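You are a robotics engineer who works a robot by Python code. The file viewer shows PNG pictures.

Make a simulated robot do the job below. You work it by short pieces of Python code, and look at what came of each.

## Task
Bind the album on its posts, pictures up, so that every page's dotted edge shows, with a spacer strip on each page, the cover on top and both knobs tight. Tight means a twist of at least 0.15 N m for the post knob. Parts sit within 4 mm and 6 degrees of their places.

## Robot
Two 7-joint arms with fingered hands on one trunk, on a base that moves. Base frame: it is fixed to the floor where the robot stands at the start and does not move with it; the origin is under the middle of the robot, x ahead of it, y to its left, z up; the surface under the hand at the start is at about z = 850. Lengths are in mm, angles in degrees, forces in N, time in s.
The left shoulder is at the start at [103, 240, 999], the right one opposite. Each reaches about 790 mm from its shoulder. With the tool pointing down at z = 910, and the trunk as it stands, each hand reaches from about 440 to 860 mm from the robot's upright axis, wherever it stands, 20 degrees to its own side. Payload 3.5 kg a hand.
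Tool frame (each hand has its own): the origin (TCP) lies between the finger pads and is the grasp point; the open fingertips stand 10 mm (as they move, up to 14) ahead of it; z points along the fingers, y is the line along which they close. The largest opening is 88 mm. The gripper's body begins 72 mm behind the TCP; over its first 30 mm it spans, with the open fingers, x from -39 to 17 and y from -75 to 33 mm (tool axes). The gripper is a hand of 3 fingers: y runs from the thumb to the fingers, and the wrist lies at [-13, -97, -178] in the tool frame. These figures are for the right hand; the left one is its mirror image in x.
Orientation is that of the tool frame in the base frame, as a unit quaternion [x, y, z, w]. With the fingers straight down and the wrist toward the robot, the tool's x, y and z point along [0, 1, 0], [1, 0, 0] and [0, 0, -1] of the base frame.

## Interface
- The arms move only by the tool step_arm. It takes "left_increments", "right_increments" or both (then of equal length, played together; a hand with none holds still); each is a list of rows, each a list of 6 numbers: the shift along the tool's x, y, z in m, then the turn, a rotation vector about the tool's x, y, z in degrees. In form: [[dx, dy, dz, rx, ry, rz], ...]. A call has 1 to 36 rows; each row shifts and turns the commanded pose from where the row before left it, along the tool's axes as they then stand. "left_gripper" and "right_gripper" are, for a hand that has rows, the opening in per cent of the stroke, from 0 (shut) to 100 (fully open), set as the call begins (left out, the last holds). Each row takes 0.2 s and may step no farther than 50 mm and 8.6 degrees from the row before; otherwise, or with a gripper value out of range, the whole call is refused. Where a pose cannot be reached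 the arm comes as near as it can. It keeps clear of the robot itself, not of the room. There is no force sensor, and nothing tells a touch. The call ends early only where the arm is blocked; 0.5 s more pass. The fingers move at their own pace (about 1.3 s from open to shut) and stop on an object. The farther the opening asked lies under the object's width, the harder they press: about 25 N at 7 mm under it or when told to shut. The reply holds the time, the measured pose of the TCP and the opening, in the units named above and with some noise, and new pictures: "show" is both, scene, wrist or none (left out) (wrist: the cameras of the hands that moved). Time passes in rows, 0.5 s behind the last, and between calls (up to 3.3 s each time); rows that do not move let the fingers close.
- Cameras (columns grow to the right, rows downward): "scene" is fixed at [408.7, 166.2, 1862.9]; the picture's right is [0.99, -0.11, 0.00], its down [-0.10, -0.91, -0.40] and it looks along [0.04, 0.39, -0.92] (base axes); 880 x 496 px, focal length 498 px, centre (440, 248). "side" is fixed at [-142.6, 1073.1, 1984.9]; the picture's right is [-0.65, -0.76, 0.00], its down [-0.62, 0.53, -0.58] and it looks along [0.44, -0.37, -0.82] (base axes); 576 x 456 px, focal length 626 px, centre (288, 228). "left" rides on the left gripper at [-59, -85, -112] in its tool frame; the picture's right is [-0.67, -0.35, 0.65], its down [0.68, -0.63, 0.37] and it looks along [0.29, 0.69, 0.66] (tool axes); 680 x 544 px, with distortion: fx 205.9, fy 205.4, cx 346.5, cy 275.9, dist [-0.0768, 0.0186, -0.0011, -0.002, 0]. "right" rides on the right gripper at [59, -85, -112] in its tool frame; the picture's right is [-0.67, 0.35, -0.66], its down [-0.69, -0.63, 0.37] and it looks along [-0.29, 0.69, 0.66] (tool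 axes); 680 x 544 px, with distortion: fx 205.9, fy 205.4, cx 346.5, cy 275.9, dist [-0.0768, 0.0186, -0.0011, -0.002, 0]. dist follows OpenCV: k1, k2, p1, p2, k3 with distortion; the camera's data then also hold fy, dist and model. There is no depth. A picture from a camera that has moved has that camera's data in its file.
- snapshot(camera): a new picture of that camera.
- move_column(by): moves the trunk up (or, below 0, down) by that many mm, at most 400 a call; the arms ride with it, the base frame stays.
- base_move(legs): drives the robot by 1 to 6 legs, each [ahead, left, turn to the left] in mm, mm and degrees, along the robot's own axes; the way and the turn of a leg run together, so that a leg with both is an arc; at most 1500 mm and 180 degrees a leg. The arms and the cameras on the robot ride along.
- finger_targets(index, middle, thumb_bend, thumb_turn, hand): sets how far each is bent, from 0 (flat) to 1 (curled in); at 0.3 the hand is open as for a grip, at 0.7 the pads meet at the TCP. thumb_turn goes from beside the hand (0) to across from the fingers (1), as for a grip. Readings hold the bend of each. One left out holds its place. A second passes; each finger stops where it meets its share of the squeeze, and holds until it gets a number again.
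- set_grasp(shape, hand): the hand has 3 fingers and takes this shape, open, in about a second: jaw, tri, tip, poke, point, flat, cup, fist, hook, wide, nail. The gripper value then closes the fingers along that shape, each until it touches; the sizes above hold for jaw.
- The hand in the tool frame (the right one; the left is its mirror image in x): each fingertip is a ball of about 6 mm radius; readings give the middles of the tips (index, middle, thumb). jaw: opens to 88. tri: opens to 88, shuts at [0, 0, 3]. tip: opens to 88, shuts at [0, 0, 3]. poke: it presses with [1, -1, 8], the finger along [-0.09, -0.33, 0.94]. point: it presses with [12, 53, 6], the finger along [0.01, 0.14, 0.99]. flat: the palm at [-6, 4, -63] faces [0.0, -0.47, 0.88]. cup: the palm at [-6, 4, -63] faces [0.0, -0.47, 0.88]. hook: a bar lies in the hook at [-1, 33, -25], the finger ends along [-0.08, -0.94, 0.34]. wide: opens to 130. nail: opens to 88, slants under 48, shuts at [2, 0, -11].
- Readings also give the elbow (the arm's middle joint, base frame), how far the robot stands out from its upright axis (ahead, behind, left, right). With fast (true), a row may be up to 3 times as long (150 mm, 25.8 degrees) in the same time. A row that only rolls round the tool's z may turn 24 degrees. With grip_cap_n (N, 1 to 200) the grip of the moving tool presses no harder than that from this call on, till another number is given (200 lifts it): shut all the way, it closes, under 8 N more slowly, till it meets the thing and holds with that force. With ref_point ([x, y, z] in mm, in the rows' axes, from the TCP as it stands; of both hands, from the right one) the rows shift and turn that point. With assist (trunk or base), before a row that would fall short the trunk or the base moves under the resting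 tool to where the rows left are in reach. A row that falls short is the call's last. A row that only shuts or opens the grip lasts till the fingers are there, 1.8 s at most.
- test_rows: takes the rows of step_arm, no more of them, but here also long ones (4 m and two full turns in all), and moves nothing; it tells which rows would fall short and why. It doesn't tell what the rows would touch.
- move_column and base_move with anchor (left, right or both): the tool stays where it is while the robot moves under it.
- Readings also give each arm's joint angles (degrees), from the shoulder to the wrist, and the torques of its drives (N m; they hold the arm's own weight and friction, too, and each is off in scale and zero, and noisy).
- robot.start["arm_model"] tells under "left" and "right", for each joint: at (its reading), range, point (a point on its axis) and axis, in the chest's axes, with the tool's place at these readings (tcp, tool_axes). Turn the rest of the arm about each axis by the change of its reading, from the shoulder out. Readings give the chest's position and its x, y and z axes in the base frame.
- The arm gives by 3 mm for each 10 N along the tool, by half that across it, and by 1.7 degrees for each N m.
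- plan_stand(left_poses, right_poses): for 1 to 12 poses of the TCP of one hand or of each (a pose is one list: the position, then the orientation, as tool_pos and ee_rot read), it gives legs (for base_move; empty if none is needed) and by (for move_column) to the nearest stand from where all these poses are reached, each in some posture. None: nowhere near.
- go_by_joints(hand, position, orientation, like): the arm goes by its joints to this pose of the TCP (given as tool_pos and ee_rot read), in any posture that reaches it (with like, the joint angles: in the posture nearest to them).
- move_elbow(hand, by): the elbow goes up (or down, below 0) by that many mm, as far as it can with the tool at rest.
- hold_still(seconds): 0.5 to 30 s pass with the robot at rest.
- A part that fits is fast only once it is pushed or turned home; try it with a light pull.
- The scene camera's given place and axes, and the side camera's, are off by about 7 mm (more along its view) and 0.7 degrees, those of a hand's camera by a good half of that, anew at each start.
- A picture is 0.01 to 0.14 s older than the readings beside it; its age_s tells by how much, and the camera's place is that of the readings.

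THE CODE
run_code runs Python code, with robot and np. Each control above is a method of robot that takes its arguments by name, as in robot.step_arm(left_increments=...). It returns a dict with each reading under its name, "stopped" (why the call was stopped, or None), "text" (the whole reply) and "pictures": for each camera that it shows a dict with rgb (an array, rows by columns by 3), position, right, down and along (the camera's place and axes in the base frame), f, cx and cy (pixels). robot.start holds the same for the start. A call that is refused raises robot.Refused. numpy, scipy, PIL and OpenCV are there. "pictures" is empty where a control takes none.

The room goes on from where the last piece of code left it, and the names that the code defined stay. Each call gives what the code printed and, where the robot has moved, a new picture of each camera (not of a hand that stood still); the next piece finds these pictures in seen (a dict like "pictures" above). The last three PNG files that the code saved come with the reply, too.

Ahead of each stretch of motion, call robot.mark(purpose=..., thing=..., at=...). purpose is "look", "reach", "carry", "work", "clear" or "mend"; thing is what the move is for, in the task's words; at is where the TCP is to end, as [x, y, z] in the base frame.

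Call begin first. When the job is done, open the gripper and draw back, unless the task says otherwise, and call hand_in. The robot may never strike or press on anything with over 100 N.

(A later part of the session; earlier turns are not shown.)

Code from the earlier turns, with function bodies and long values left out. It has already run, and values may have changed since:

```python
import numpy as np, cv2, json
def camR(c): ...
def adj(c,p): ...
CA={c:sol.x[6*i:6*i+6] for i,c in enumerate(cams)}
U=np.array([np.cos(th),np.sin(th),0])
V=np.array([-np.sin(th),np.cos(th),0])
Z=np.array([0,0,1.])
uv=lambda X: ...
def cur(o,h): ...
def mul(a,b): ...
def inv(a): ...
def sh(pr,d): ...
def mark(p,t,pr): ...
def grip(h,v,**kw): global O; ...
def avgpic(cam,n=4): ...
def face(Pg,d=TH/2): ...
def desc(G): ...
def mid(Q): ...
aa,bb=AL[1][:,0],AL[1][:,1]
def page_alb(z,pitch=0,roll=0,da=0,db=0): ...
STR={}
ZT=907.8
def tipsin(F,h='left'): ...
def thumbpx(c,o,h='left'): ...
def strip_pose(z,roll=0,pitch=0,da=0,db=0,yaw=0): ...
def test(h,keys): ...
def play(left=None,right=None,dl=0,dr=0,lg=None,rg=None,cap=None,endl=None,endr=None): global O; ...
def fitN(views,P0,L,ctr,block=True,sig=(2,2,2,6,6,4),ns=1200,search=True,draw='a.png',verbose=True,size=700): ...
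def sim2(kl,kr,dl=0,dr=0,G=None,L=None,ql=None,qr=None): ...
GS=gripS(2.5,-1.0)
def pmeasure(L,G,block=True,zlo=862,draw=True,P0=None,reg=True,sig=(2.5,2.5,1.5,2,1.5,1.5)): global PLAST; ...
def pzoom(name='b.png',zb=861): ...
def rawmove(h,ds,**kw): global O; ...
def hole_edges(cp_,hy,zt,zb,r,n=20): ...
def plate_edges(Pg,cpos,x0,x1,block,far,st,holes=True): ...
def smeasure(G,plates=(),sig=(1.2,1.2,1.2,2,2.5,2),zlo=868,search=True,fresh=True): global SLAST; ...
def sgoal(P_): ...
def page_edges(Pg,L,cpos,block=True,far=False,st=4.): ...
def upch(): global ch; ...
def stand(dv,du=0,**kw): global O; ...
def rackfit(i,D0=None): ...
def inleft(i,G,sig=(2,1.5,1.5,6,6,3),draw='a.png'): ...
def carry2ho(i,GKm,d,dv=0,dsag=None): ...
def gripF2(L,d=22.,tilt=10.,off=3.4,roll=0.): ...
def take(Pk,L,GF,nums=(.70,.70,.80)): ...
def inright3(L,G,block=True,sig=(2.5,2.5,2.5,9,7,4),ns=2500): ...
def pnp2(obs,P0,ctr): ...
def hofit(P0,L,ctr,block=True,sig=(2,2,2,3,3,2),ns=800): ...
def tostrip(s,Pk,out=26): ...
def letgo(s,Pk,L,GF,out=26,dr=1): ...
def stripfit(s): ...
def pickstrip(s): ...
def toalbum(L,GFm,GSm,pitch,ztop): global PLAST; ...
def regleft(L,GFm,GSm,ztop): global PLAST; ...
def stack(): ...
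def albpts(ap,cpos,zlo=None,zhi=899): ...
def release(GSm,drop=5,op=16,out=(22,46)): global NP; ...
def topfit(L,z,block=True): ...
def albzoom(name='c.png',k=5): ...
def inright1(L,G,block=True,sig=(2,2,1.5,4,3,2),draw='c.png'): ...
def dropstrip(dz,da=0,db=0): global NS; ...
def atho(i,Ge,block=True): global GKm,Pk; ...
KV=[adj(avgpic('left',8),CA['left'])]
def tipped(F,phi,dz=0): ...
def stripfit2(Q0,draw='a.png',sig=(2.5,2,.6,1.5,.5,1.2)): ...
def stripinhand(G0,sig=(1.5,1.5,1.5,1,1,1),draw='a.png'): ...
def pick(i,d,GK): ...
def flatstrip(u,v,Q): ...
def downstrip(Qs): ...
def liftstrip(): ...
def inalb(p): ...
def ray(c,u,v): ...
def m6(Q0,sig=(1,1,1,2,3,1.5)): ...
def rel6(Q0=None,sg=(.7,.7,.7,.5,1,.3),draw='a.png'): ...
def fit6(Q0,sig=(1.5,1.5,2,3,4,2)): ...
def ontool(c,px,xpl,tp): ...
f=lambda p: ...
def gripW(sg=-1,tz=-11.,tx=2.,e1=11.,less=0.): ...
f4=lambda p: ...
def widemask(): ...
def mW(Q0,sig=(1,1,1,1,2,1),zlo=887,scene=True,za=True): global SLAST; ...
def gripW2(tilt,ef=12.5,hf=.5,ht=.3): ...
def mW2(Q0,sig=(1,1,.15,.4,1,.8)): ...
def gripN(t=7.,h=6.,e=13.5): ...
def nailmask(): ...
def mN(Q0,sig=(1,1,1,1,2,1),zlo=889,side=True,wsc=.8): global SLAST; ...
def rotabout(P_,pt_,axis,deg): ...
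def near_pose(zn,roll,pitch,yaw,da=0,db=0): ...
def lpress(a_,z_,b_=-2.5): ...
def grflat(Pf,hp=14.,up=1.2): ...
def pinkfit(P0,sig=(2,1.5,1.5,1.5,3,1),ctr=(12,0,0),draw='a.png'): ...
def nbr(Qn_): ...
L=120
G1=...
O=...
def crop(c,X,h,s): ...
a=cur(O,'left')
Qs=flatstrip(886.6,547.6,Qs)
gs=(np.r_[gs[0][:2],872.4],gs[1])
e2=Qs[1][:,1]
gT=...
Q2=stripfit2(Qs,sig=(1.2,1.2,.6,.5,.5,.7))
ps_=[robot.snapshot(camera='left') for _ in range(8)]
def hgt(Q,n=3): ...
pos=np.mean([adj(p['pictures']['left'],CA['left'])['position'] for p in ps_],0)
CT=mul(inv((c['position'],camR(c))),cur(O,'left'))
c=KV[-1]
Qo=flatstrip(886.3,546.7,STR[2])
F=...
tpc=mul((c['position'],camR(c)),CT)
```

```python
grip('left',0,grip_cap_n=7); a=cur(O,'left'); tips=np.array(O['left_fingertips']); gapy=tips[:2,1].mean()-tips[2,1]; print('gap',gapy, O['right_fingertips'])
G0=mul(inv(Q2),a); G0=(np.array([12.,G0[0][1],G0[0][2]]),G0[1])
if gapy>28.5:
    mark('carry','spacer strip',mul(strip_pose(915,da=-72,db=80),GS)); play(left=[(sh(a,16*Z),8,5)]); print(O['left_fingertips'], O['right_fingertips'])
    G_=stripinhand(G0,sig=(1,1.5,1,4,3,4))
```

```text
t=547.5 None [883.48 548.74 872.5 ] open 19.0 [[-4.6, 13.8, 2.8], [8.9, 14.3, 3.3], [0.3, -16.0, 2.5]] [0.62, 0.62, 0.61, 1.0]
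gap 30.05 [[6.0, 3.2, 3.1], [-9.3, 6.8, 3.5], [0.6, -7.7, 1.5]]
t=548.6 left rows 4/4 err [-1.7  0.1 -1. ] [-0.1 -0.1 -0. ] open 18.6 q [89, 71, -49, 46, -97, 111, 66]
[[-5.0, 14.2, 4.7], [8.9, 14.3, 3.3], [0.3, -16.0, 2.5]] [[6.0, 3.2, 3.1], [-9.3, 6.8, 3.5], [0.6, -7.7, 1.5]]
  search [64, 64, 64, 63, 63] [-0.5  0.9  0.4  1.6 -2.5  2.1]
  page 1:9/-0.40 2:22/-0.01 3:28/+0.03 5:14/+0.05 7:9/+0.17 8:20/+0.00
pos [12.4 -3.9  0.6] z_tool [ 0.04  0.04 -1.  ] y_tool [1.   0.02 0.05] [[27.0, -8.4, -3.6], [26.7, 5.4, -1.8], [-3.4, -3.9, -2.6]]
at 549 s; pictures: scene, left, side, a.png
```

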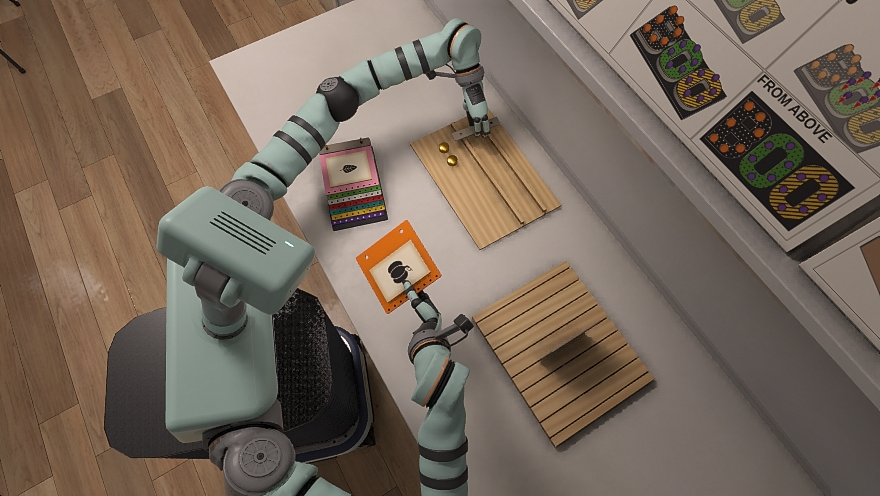

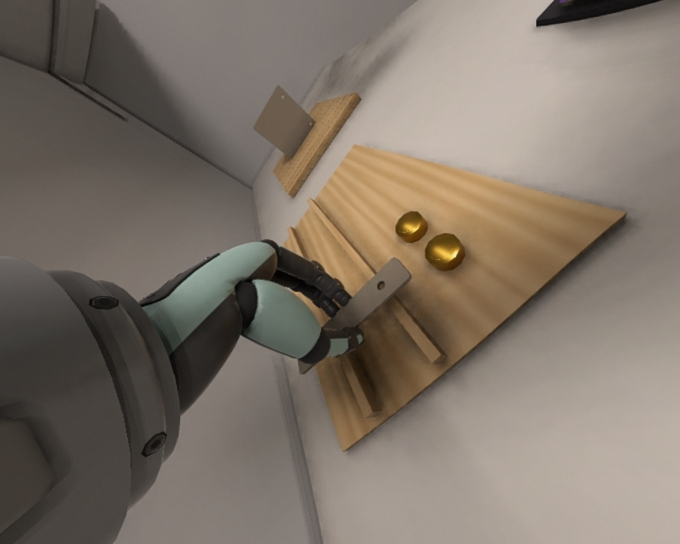

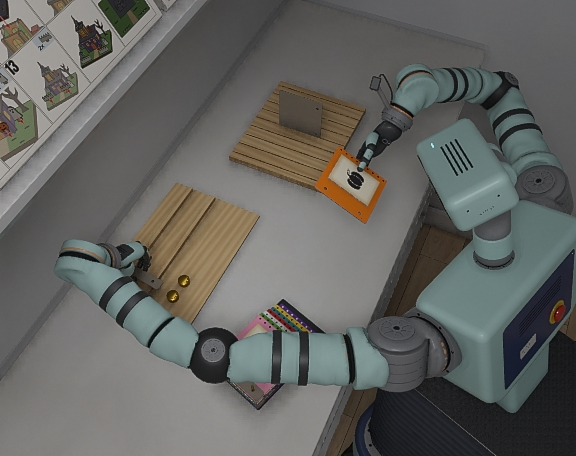

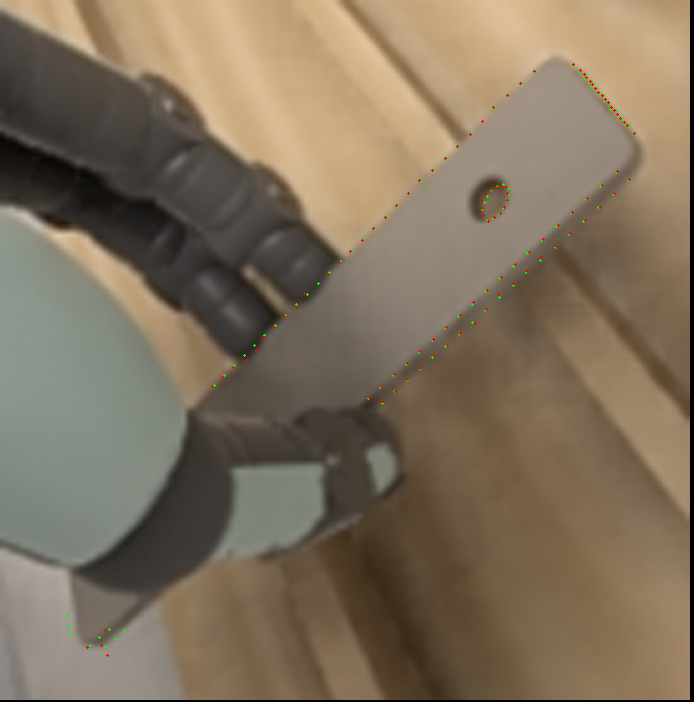

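```python
print(desc(GS)); GSm=G_
GFm=inright1(L,G1,sig=(2,2,1.5,4,3,3))
cs_=toalbum(L,GFm,GSm,15,891.5)
print(O['right_fingertips'],O['left_fingertips'])
GFm=pmeasure(L,GFm,reg=False,sig=(2.5,2.5,3,4,2,1.5))
```

```text
pos [12.  -2.1  0.4] z_tool [ 0.    0.04 -1.  ] y_tool [1. 0. 0.]
  search [148, 148, 148, 148, 148] [-0.9  1.   0.2 -1.3 -1.1  0.6]
  page 0:28/-0.13 1:17/-0.04 2:28/+0.06 3:12/-0.16 6:28/+0.15 9:6/+0.92 10:16/-0.21 11:7/+0.10 12:23/-0.32 13:10/+0.61
 in right pos [101.6   2.    2.9] z_tool [-1.   -0.03 -0.04] y_tool [ 0.04 -0.08 -1.  ] [[98.5, 7.6, -0.8], [98.6, -7.9, -3.3], [99.8, 3.1, 10.5]]
gap [191, 179, 154, 136, 120, 108, 100, 100, 104, 100, 96]
err 0 margins 27 20 J4min 46 [56, 120, -52, 84, -57, 107, 41] m27 [121, 16, -62, 98, -107, 76, 0] m39
t=551.0 left rows 10/10 err [1.9 0.6 2.3] [ 0.1 -0.2  0. ] open 18.6 q [58, 120, -53, 85, -58, 107, 42]
t=551.0 right rows 10/10 err [ 0.1 -0.  -1.3] [ 0.1  0.1 -0. ] open 0.9 q [121, 17, -61, 100, -108, 76, 1]
  alb 0:28/-0.09 4:6/-0.17 5:6/-0.08 6:6/+0.00 7:6/-0.17 8:9/-0.10 9:9/-0.12 cam [-0.17  0.9   0.02  0.02 -0.05 -0.05]
  alb 2:14/+0.03 3:1/-0.11 cam [ 0.01 -0.    0.    0.    0.    0.  ]
  alb 1:60/+0.01 3:5/+0.04 cam [ 0.01  0.   -0.   -0.    0.   -0.  ]
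  album shift [-0.75 -0.71] yaw 0.26
[[6.0, 3.2, 3.1], [-9.3, 6.8, 3.5], [0.6, -7.7, 1.5]] [[-4.7, 14.0, 3.5], [8.9, 14.3, 3.3], [0.3, -16.0, 2.5]]
  search [468, 468, 468, 468, 467] [ 1.8  1.5  3.5 -0.1  0.7  0.4]
  page 0:28/-0.09 1:28/+0.00 2:28/-0.45 3:24/-0.39 4:6/-0.13 5:6/-0.20 8:28/+0.31 10:16/+0.17 11:16/+0.42 12:23/-0.39 13:19/+0.14
  page 1:28/+0.23 2:26/-0.72 4:12/-0.44 5:12/-0.22 6:22/-0.18 9:1/+0.71 10:16/-0.21 11:16/+0.42 12:23/+0.22 13:10/+0.22
  page 0:28/+0.64 3:19/+0.03 4:16/-0.22 5:16/+0.29 7:28/-0.13 8:28/+0.17 10:16/+0.60 11:16/-0.07 12:23/+0.12 13:15/+0.53
 near [ 76.3    2.37 959.35]  far [ 76.4    2.37 959.4 ] pitch 14.3 roll -0.0
  pos [100.   -0.2   0.5] z_tool [-1.   -0.03 -0.05] y_tool [ 0.05 -0.08 -1.  ]
at 551 s; pictures: scene, right, left, side, c.png, b.png, a.png
```

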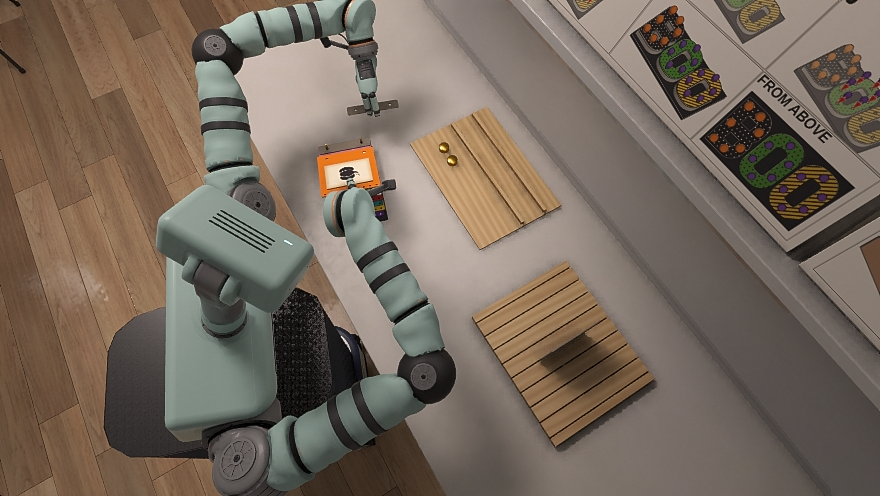

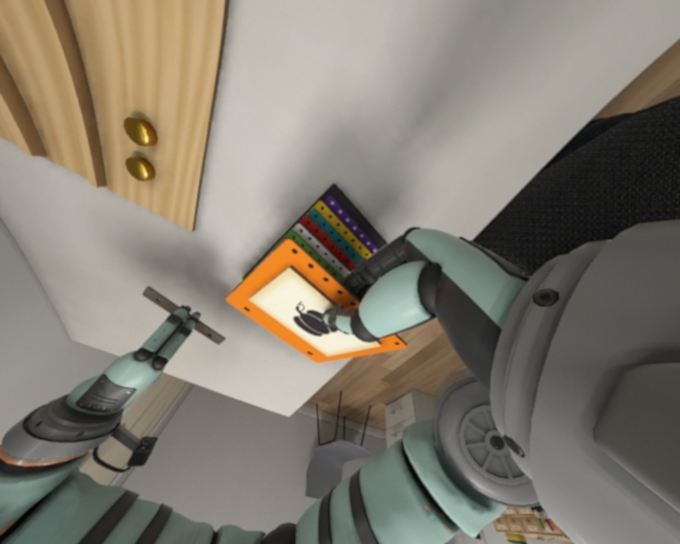

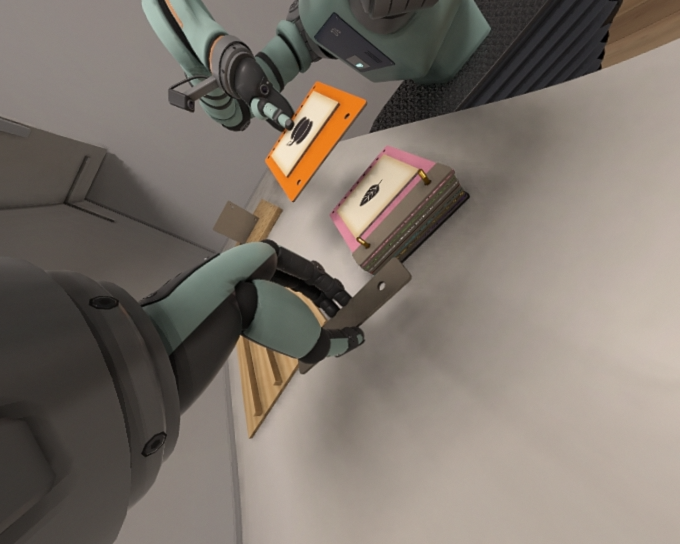

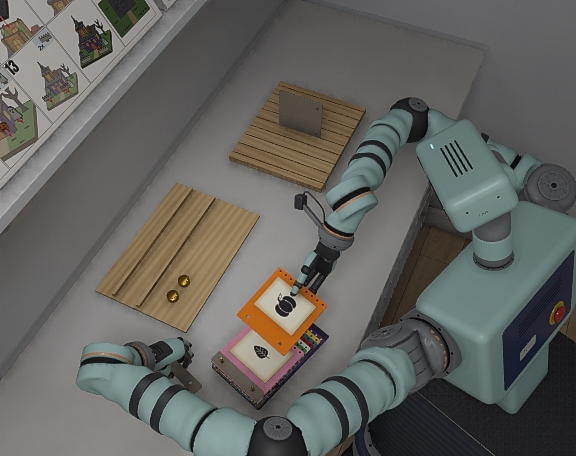

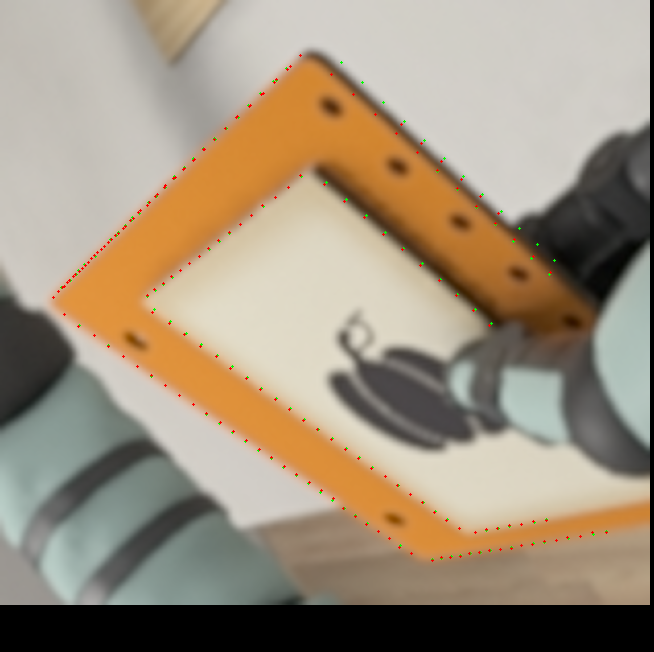

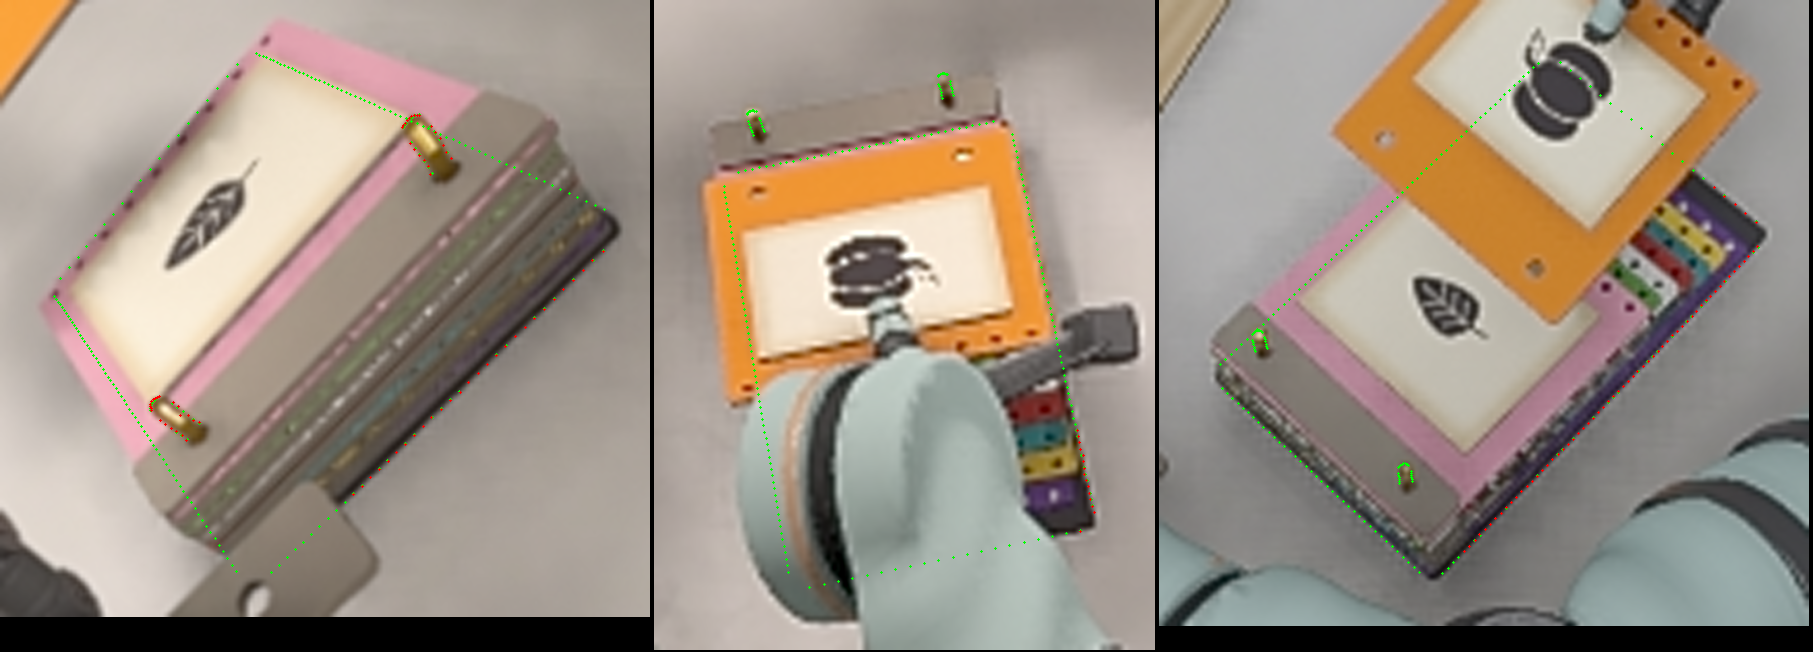

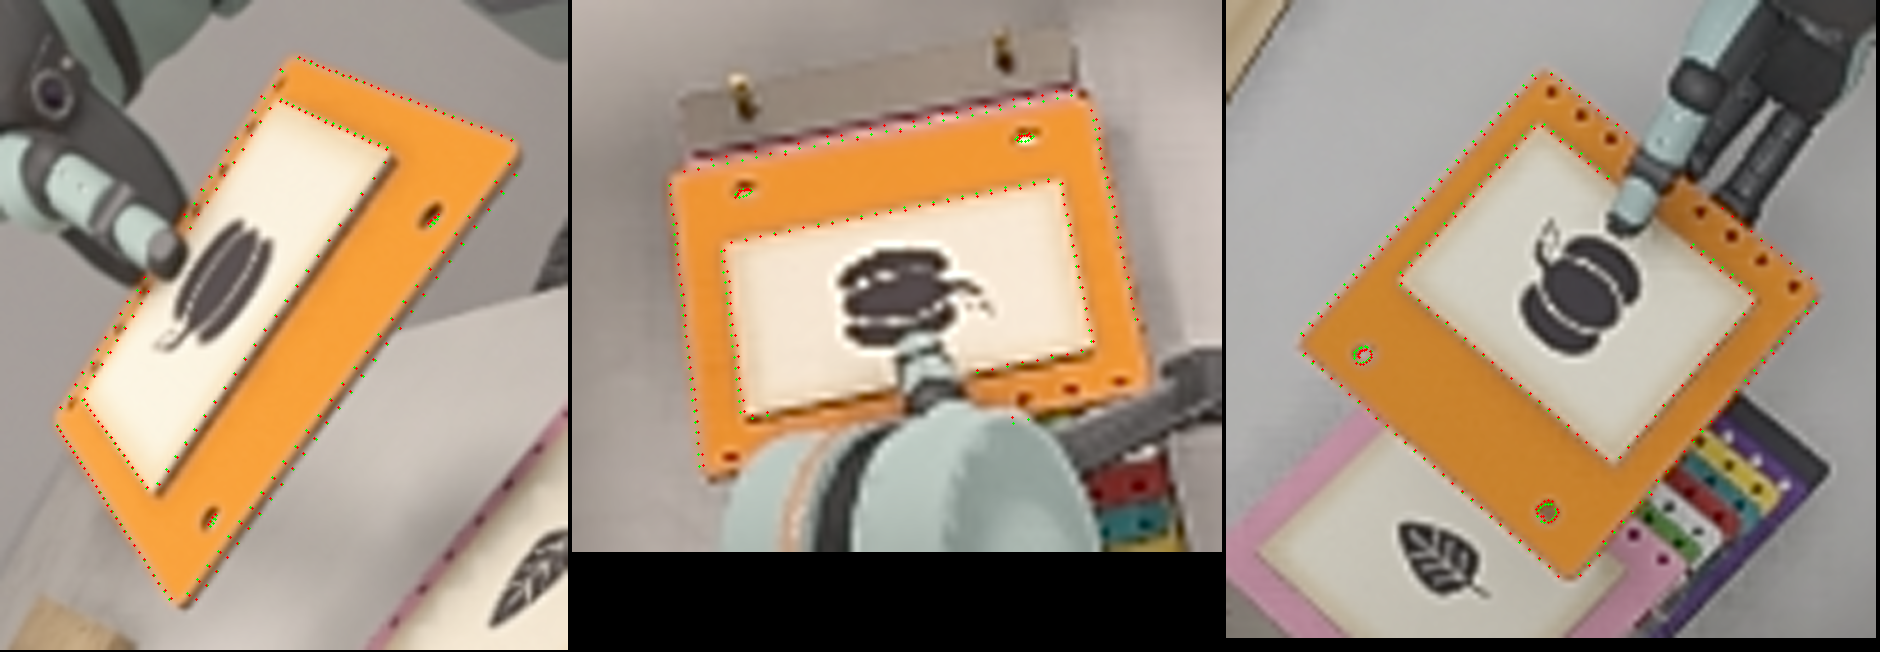

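```python
p=15
kr=[(mul(page_alb(ZT+14,p,da=14),GFm),25,5),(mul(page_alb(ZT+5,p),GFm),10,4)]
fin=mul(page_alb(901.5,p),GFm); print('final TCP',inalb(fin[0]),'hand pitch',np.degrees(np.arcsin(-fin[1][2,2])))
sim2([cur(O,'left')],kr+[fin])
if test('right',kr+[fin]):
    mark('carry','page',fin); play(right=kr); print(O['right_fingertips'])
    GFm=pmeasure(L,GFm,reg=False,sig=(2,2,2,2,1.5,1.5)); pzoom('b.png',892)
```

```text
final TCP [84.5, -0.2, 926.2] hand pitch 17.67046664215001
gap [136, 132, 127, 121, 117, 115, 113, 112]
err 0 margins 27 24 J4min 84 [58, 119, -53, 84, -59, 108, 41] m28 [121, 1, -67, 82, -110, 70, -2] m24
right every row is in reach
t=552.9 right rows 6/6 err [-0.4  1.6  1.3] [ 0.2 -0.4  0.2] open 0.9 q [119, 1, -63, 82, -114, 76, -4]
[[6.0, 3.2, 3.1], [-9.3, 6.8, 3.5], [0.6, -7.7, 1.5]]
  search [503, 503, 503, 503, 503] [ 1.1  0.7 -0.8 -0.6 -0.1 -0.4]
  page 0:28/-0.04 1:28/+0.04 2:28/-0.05 3:22/-0.17 4:10/-0.29 5:13/-0.05 8:11/-0.09 10:16/+0.09 11:16/+0.41 12:23/-0.09 13:19/+0.33
  page 0:19/-0.07 1:26/+0.11 2:28/+0.11 4:10/-0.35 5:12/-0.18 10:14/+0.07 11:14/+0.26 12:23/+0.18 13:4/+0.13
  page 0:28/+0.48 2:28/+0.03 3:18/+0.16 4:16/+0.07 5:16/+0.02 7:28/+0.18 10:16/+0.55 11:16/-0.14 12:23/+0.05 13:15/+0.62
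 near [ -0.39  -0.76 914.71]  far [ -0.27  -0.77 913.68] pitch 15.2 roll 0.7
  pos [99.  -0.5  0.4] z_tool [-1.   -0.03 -0.04] y_tool [ 0.04 -0.07 -1.  ]
at 553 s; pictures: scene, right, side, a.png, b.png
```

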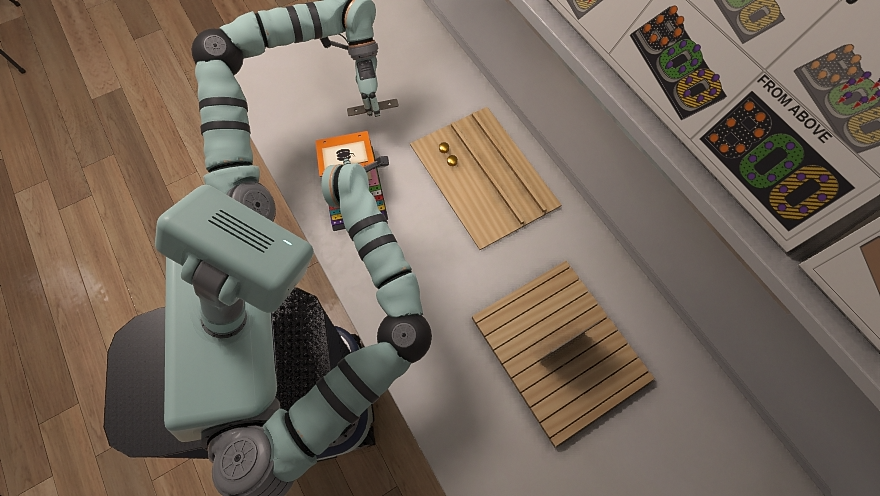

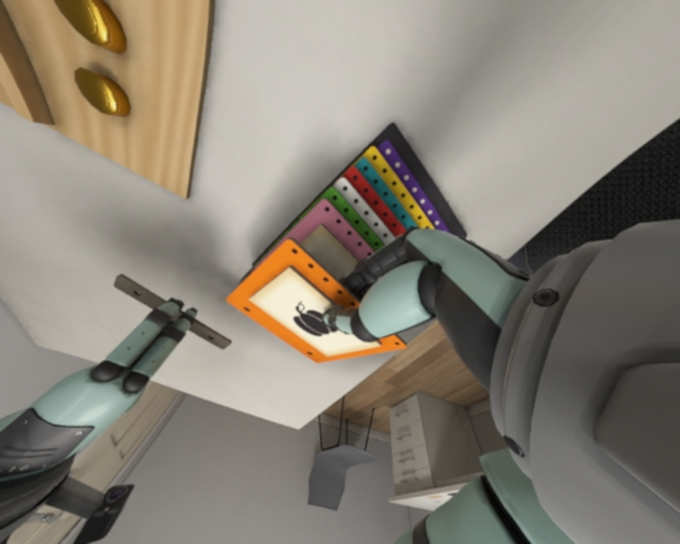

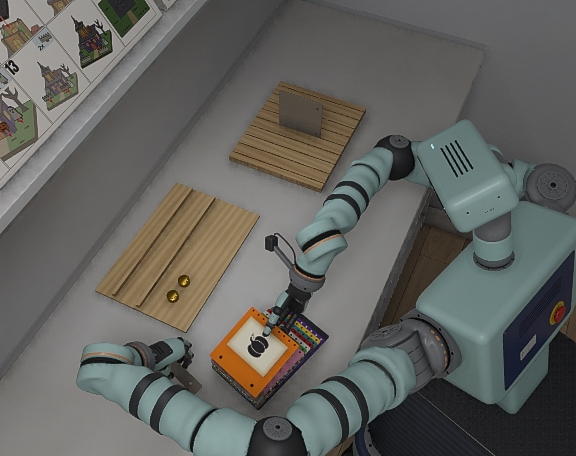

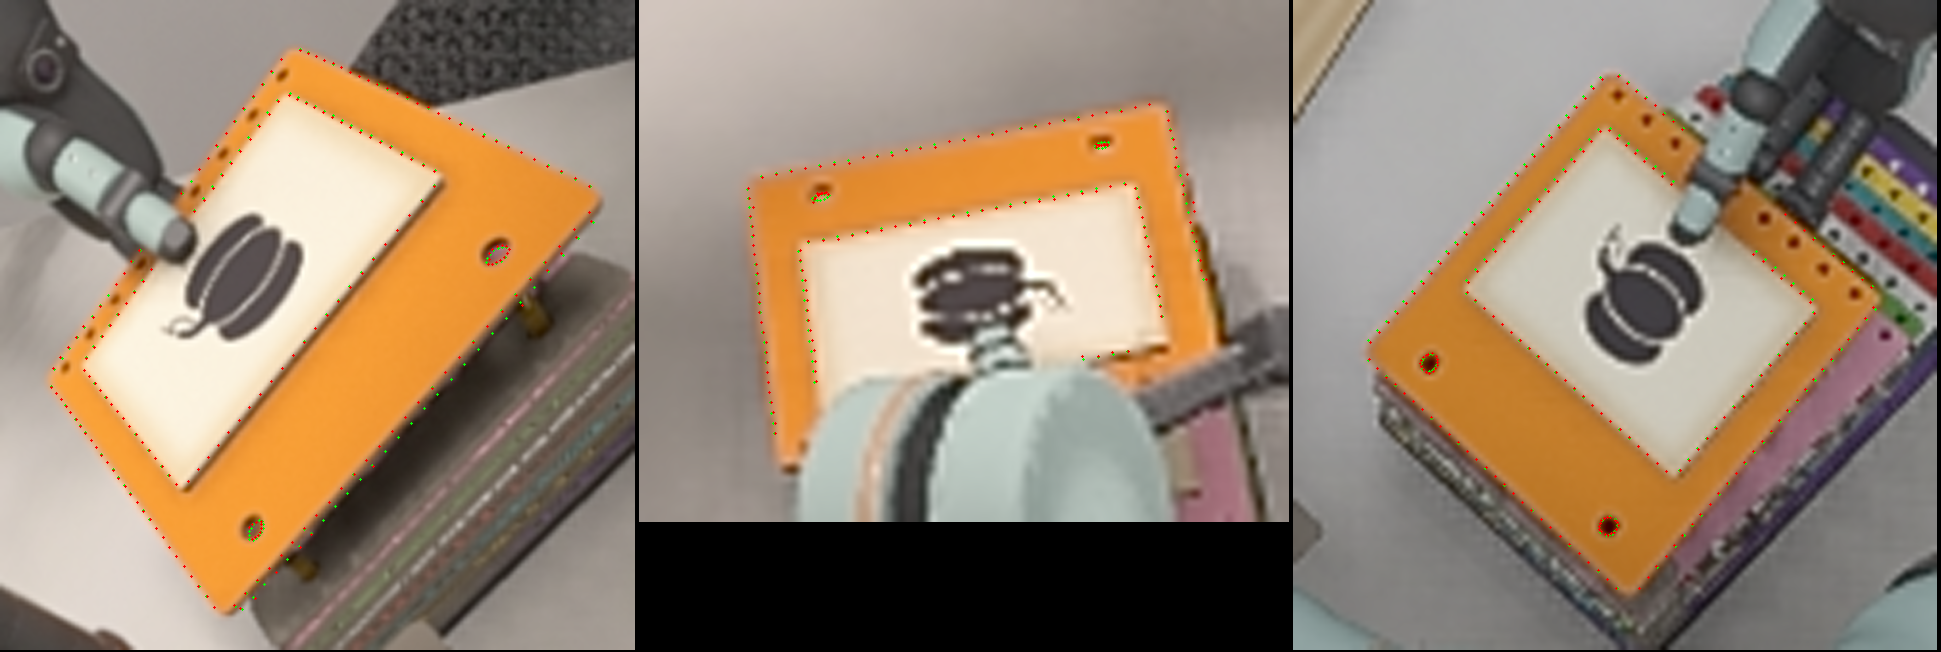

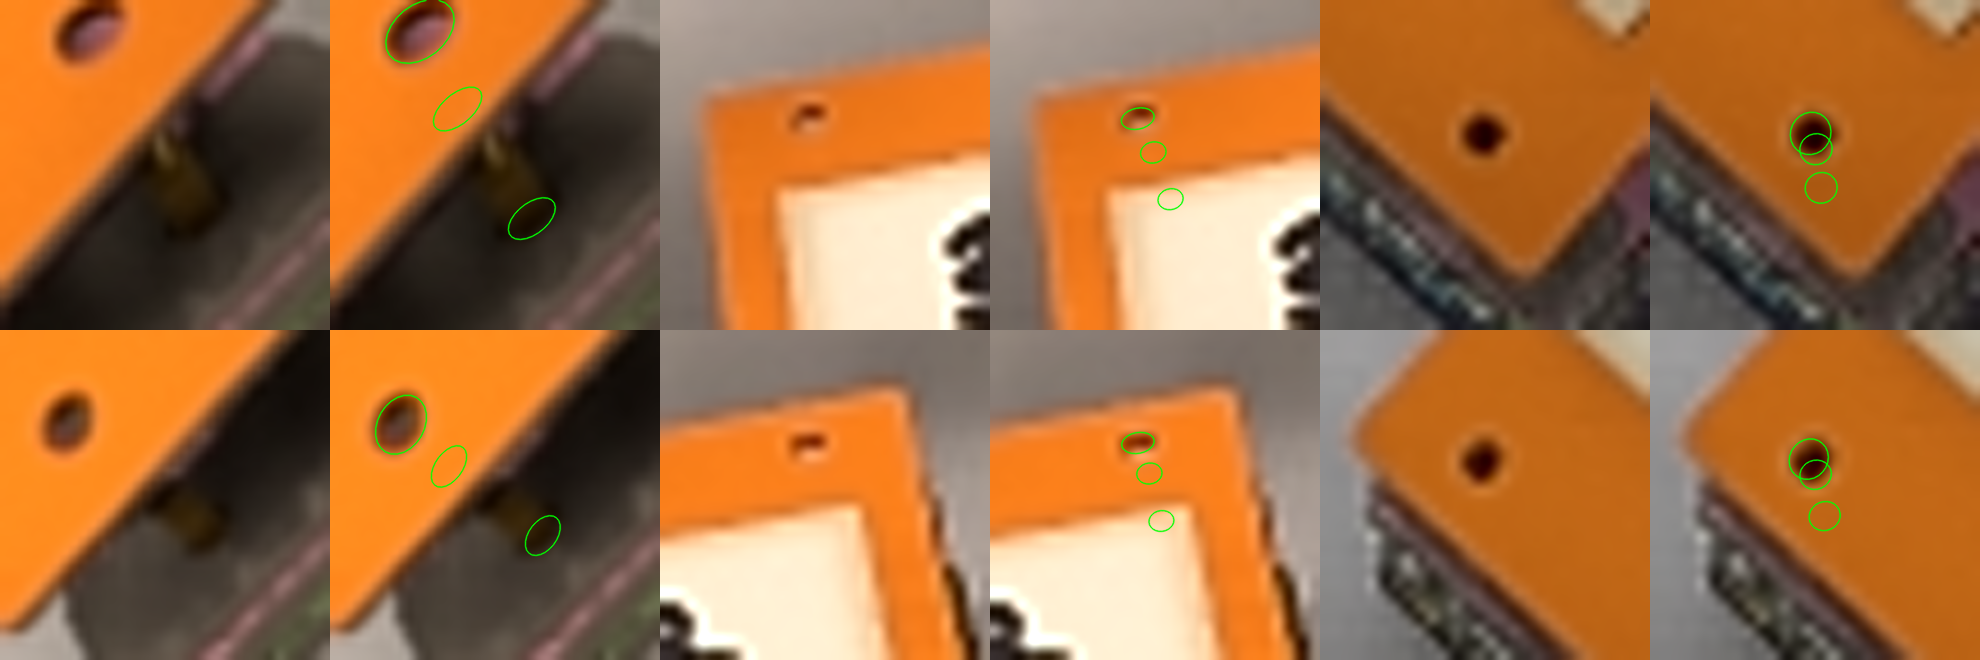

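```python
rawmove('right',[.7*aa+.75*bb-2.2*Z,-2*Z]); print(O['right_fingertips'],O['right_joint angles'])
GFm=pmeasure(L,GFm,reg=False,sig=(1.5,1.5,1.5,1.5,1,1)); pzoom('b.png',892)
```

```text
t=553.8 None moved [ 0.4  1.3 -3.4]
[[6.0, 3.2, 3.1], [-9.3, 6.8, 3.5], [0.6, -7.7, 1.5]] [118.7, 0.8, -63.1, 82.4, -114.1, 75.1, -3.8]
  search [487, 487, 487, 487, 487] [ 0.4 -0.2 -0.5  0.2  0.1  0.1]
  page 0:28/-0.08 1:28/+0.02 2:28/-0.13 3:23/-0.21 4:10/-0.29 5:12/-0.10 8:3/+0.49 10:16/+0.04 11:16/+0.35 12:23/-0.07 13:19/+0.37
  page 0:19/-0.05 1:27/+0.04 2:28/+0.05 4:10/-0.31 5:12/-0.19 10:15/+0.06 11:15/+0.26 12:23/+0.11 13:6/+0.11
  page 0:28/+0.51 2:28/+0.03 3:18/+0.13 4:16/+0.28 5:16/-0.00 7:28/+0.17 10:16/+0.54 11:16/-0.13 12:23/+0.03 13:15/+0.64
 near [  0.27   0.41 910.75]  far [  0.4    0.4  909.79] pitch 15.2 roll 0.7
  pos [98.8 -0.4  1. ] z_tool [-1.   -0.03 -0.04] y_tool [ 0.04 -0.07 -1.  ]
at 554 s; pictures: scene, right, side, a.png, b.png
```

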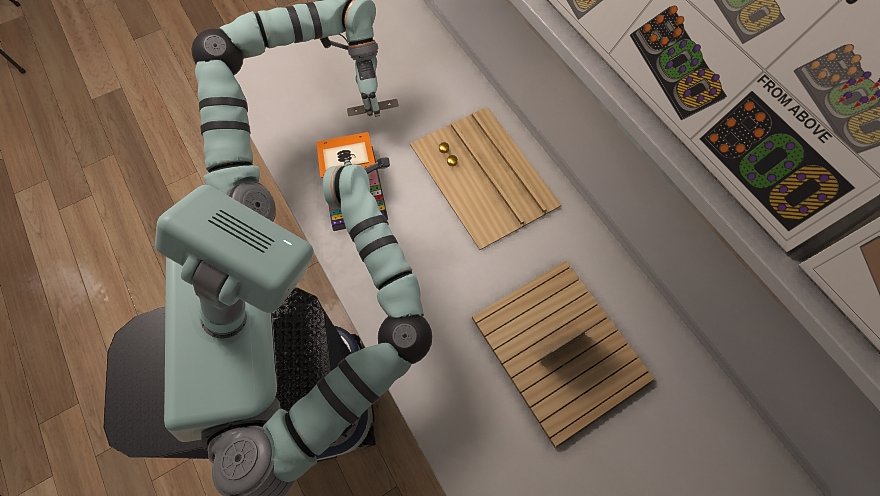

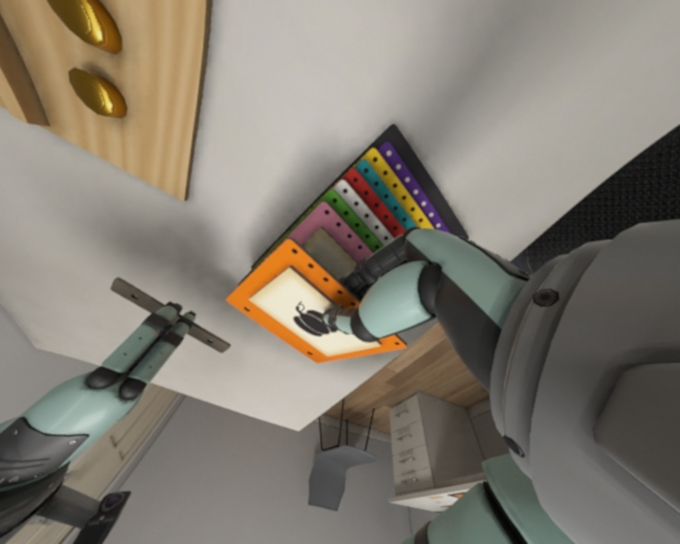

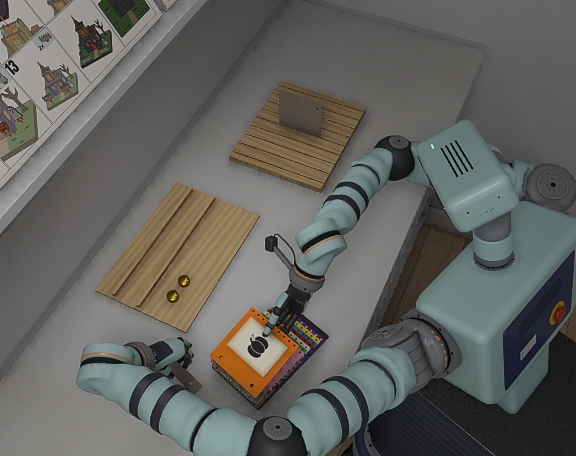

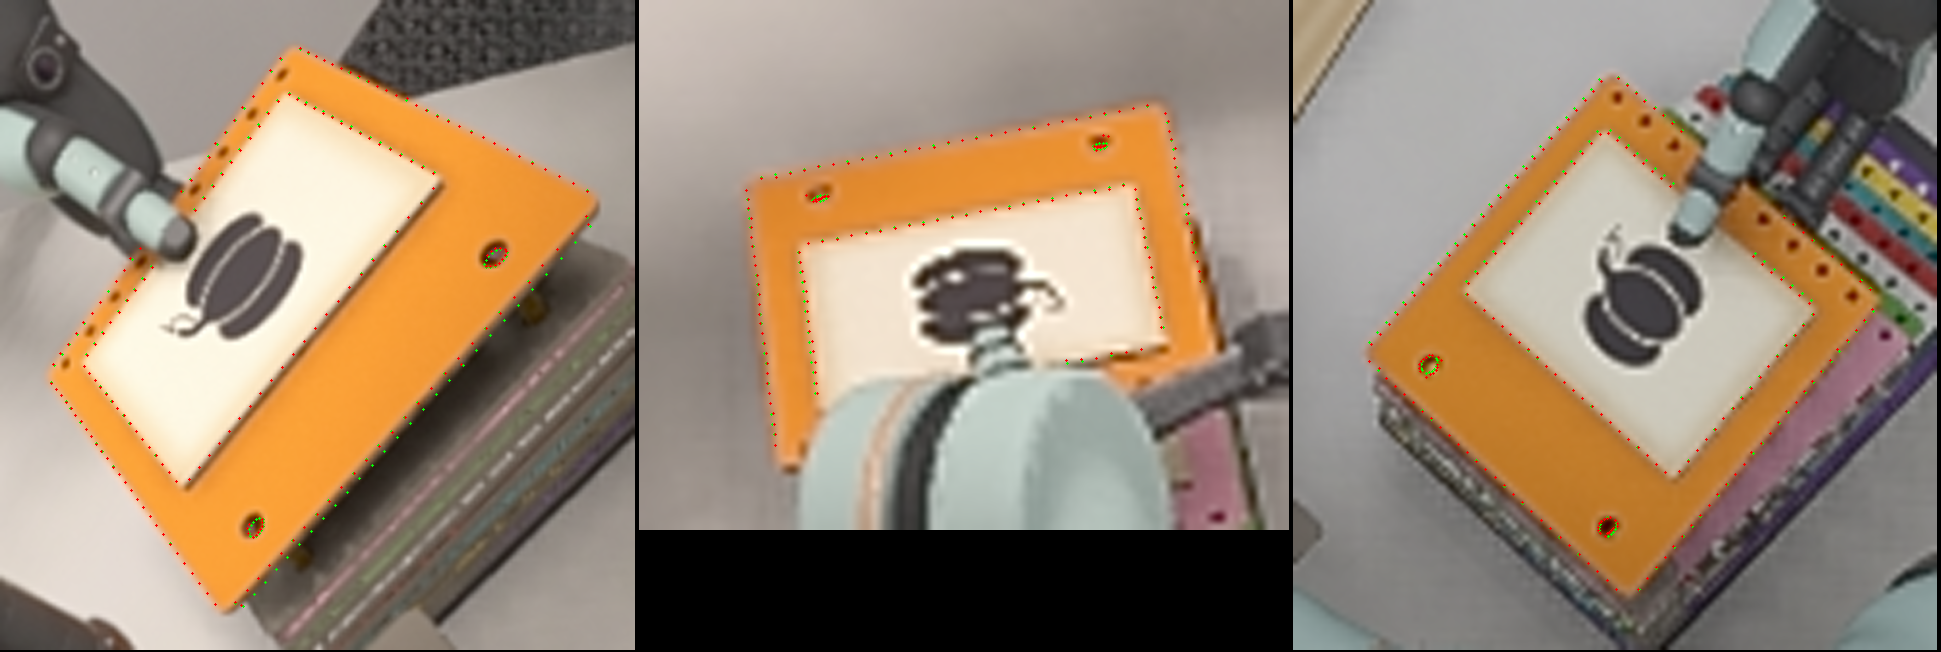

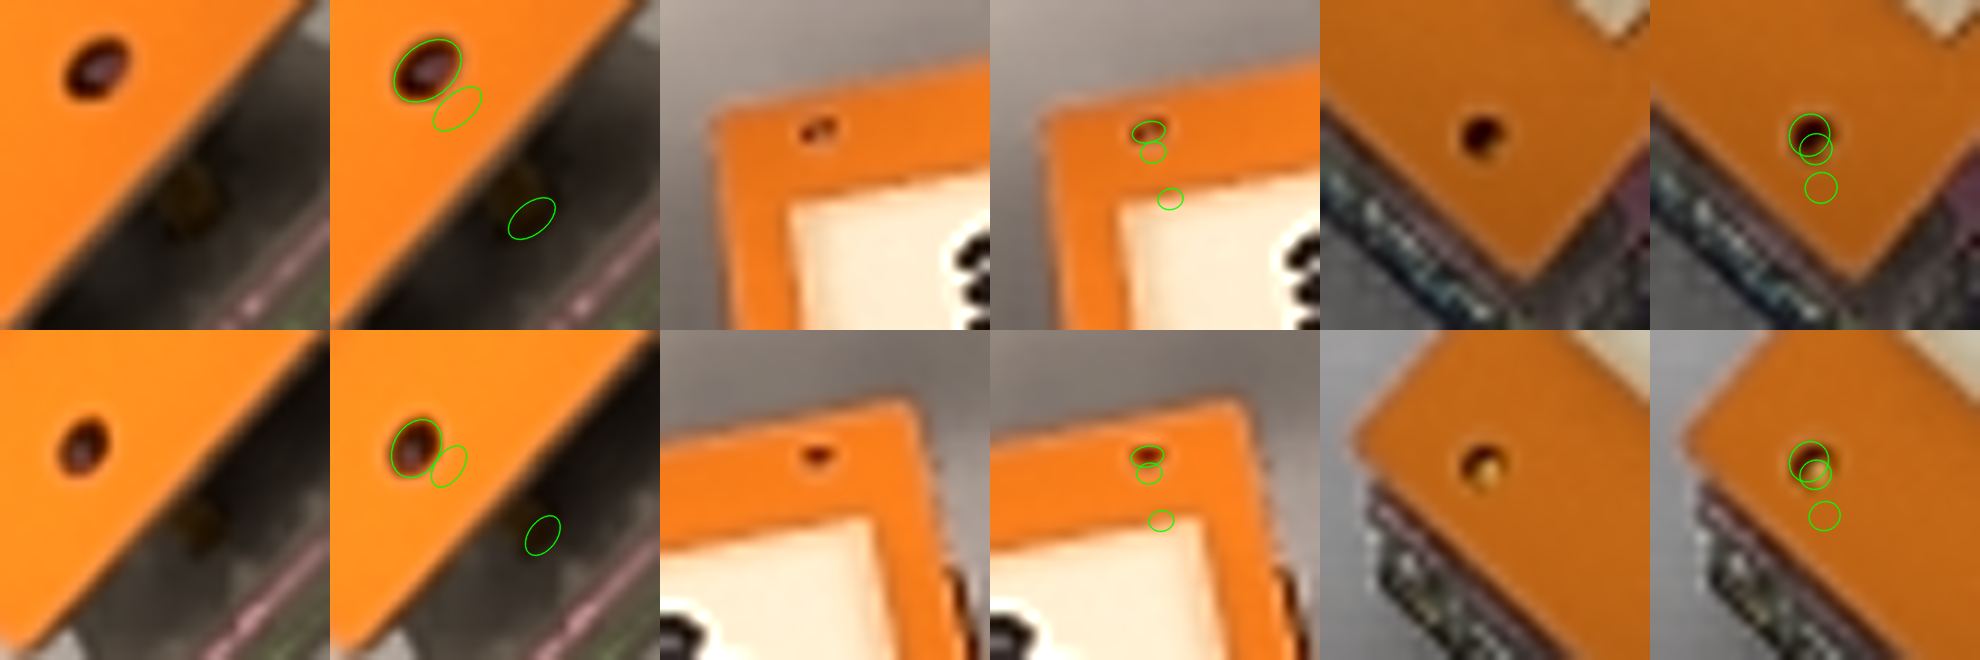

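```python
rawmove('right',[-.3*bb-1.5*Z,-2*Z,-2.5*Z,-2.6*Z]); print(O['right_fingertips'],O['right_joint angles'],inalb(cur(O,'right')[0]))
GFm=pmeasure(L,GFm,reg=False,sig=(1.5,1.5,1.5,2,2,1)); pzoom('b.png',892)
```

```text
t=554.9 None moved [ 1.6  1.  -9.8]
[[6.0, 3.2, 3.1], [-9.3, 6.8, 3.5], [0.6, -7.7, 1.5]] [117.8, 0.7, -63.9, 82.7, -114.7, 74.3, -3.5] [85.1, 1.2, 925.6]
  search [461, 461, 460, 460, 459] [-1.2 -0.2 -0.1  0.1 -0.8  0. ]
  page 0:28/-0.10 1:28/-0.00 2:28/-0.03 3:20/-0.20 4:11/-0.14 5:9/-0.18 8:2/+0.01 10:16/+0.01 11:16/+0.24 12:23/+0.08 13:19/+0.22
  page 0:20/+0.09 1:27/-0.00 2:28/-0.05 4:10/-0.46 5:12/-0.26 10:16/+0.06 11:15/+0.20 12:23/+0.02 13:7/+0.34
  page 0:28/+0.41 2:28/+0.13 3:19/+0.13 4:16/+0.00 5:16/+0.27 7:28/+0.24 10:16/+0.45 11:16/-0.05 12:23/+0.00 13:15/+0.65
 near [  0.58   0.94 901.72]  far [  0.67   0.93 900.64] pitch 15.2 roll 0.8
  pos [99.9 -0.  -0.1] z_tool [-1.   -0.03 -0.04] y_tool [ 0.04 -0.07 -1.  ]
at 555 s; pictures: scene, right, side, a.png, b.png
```

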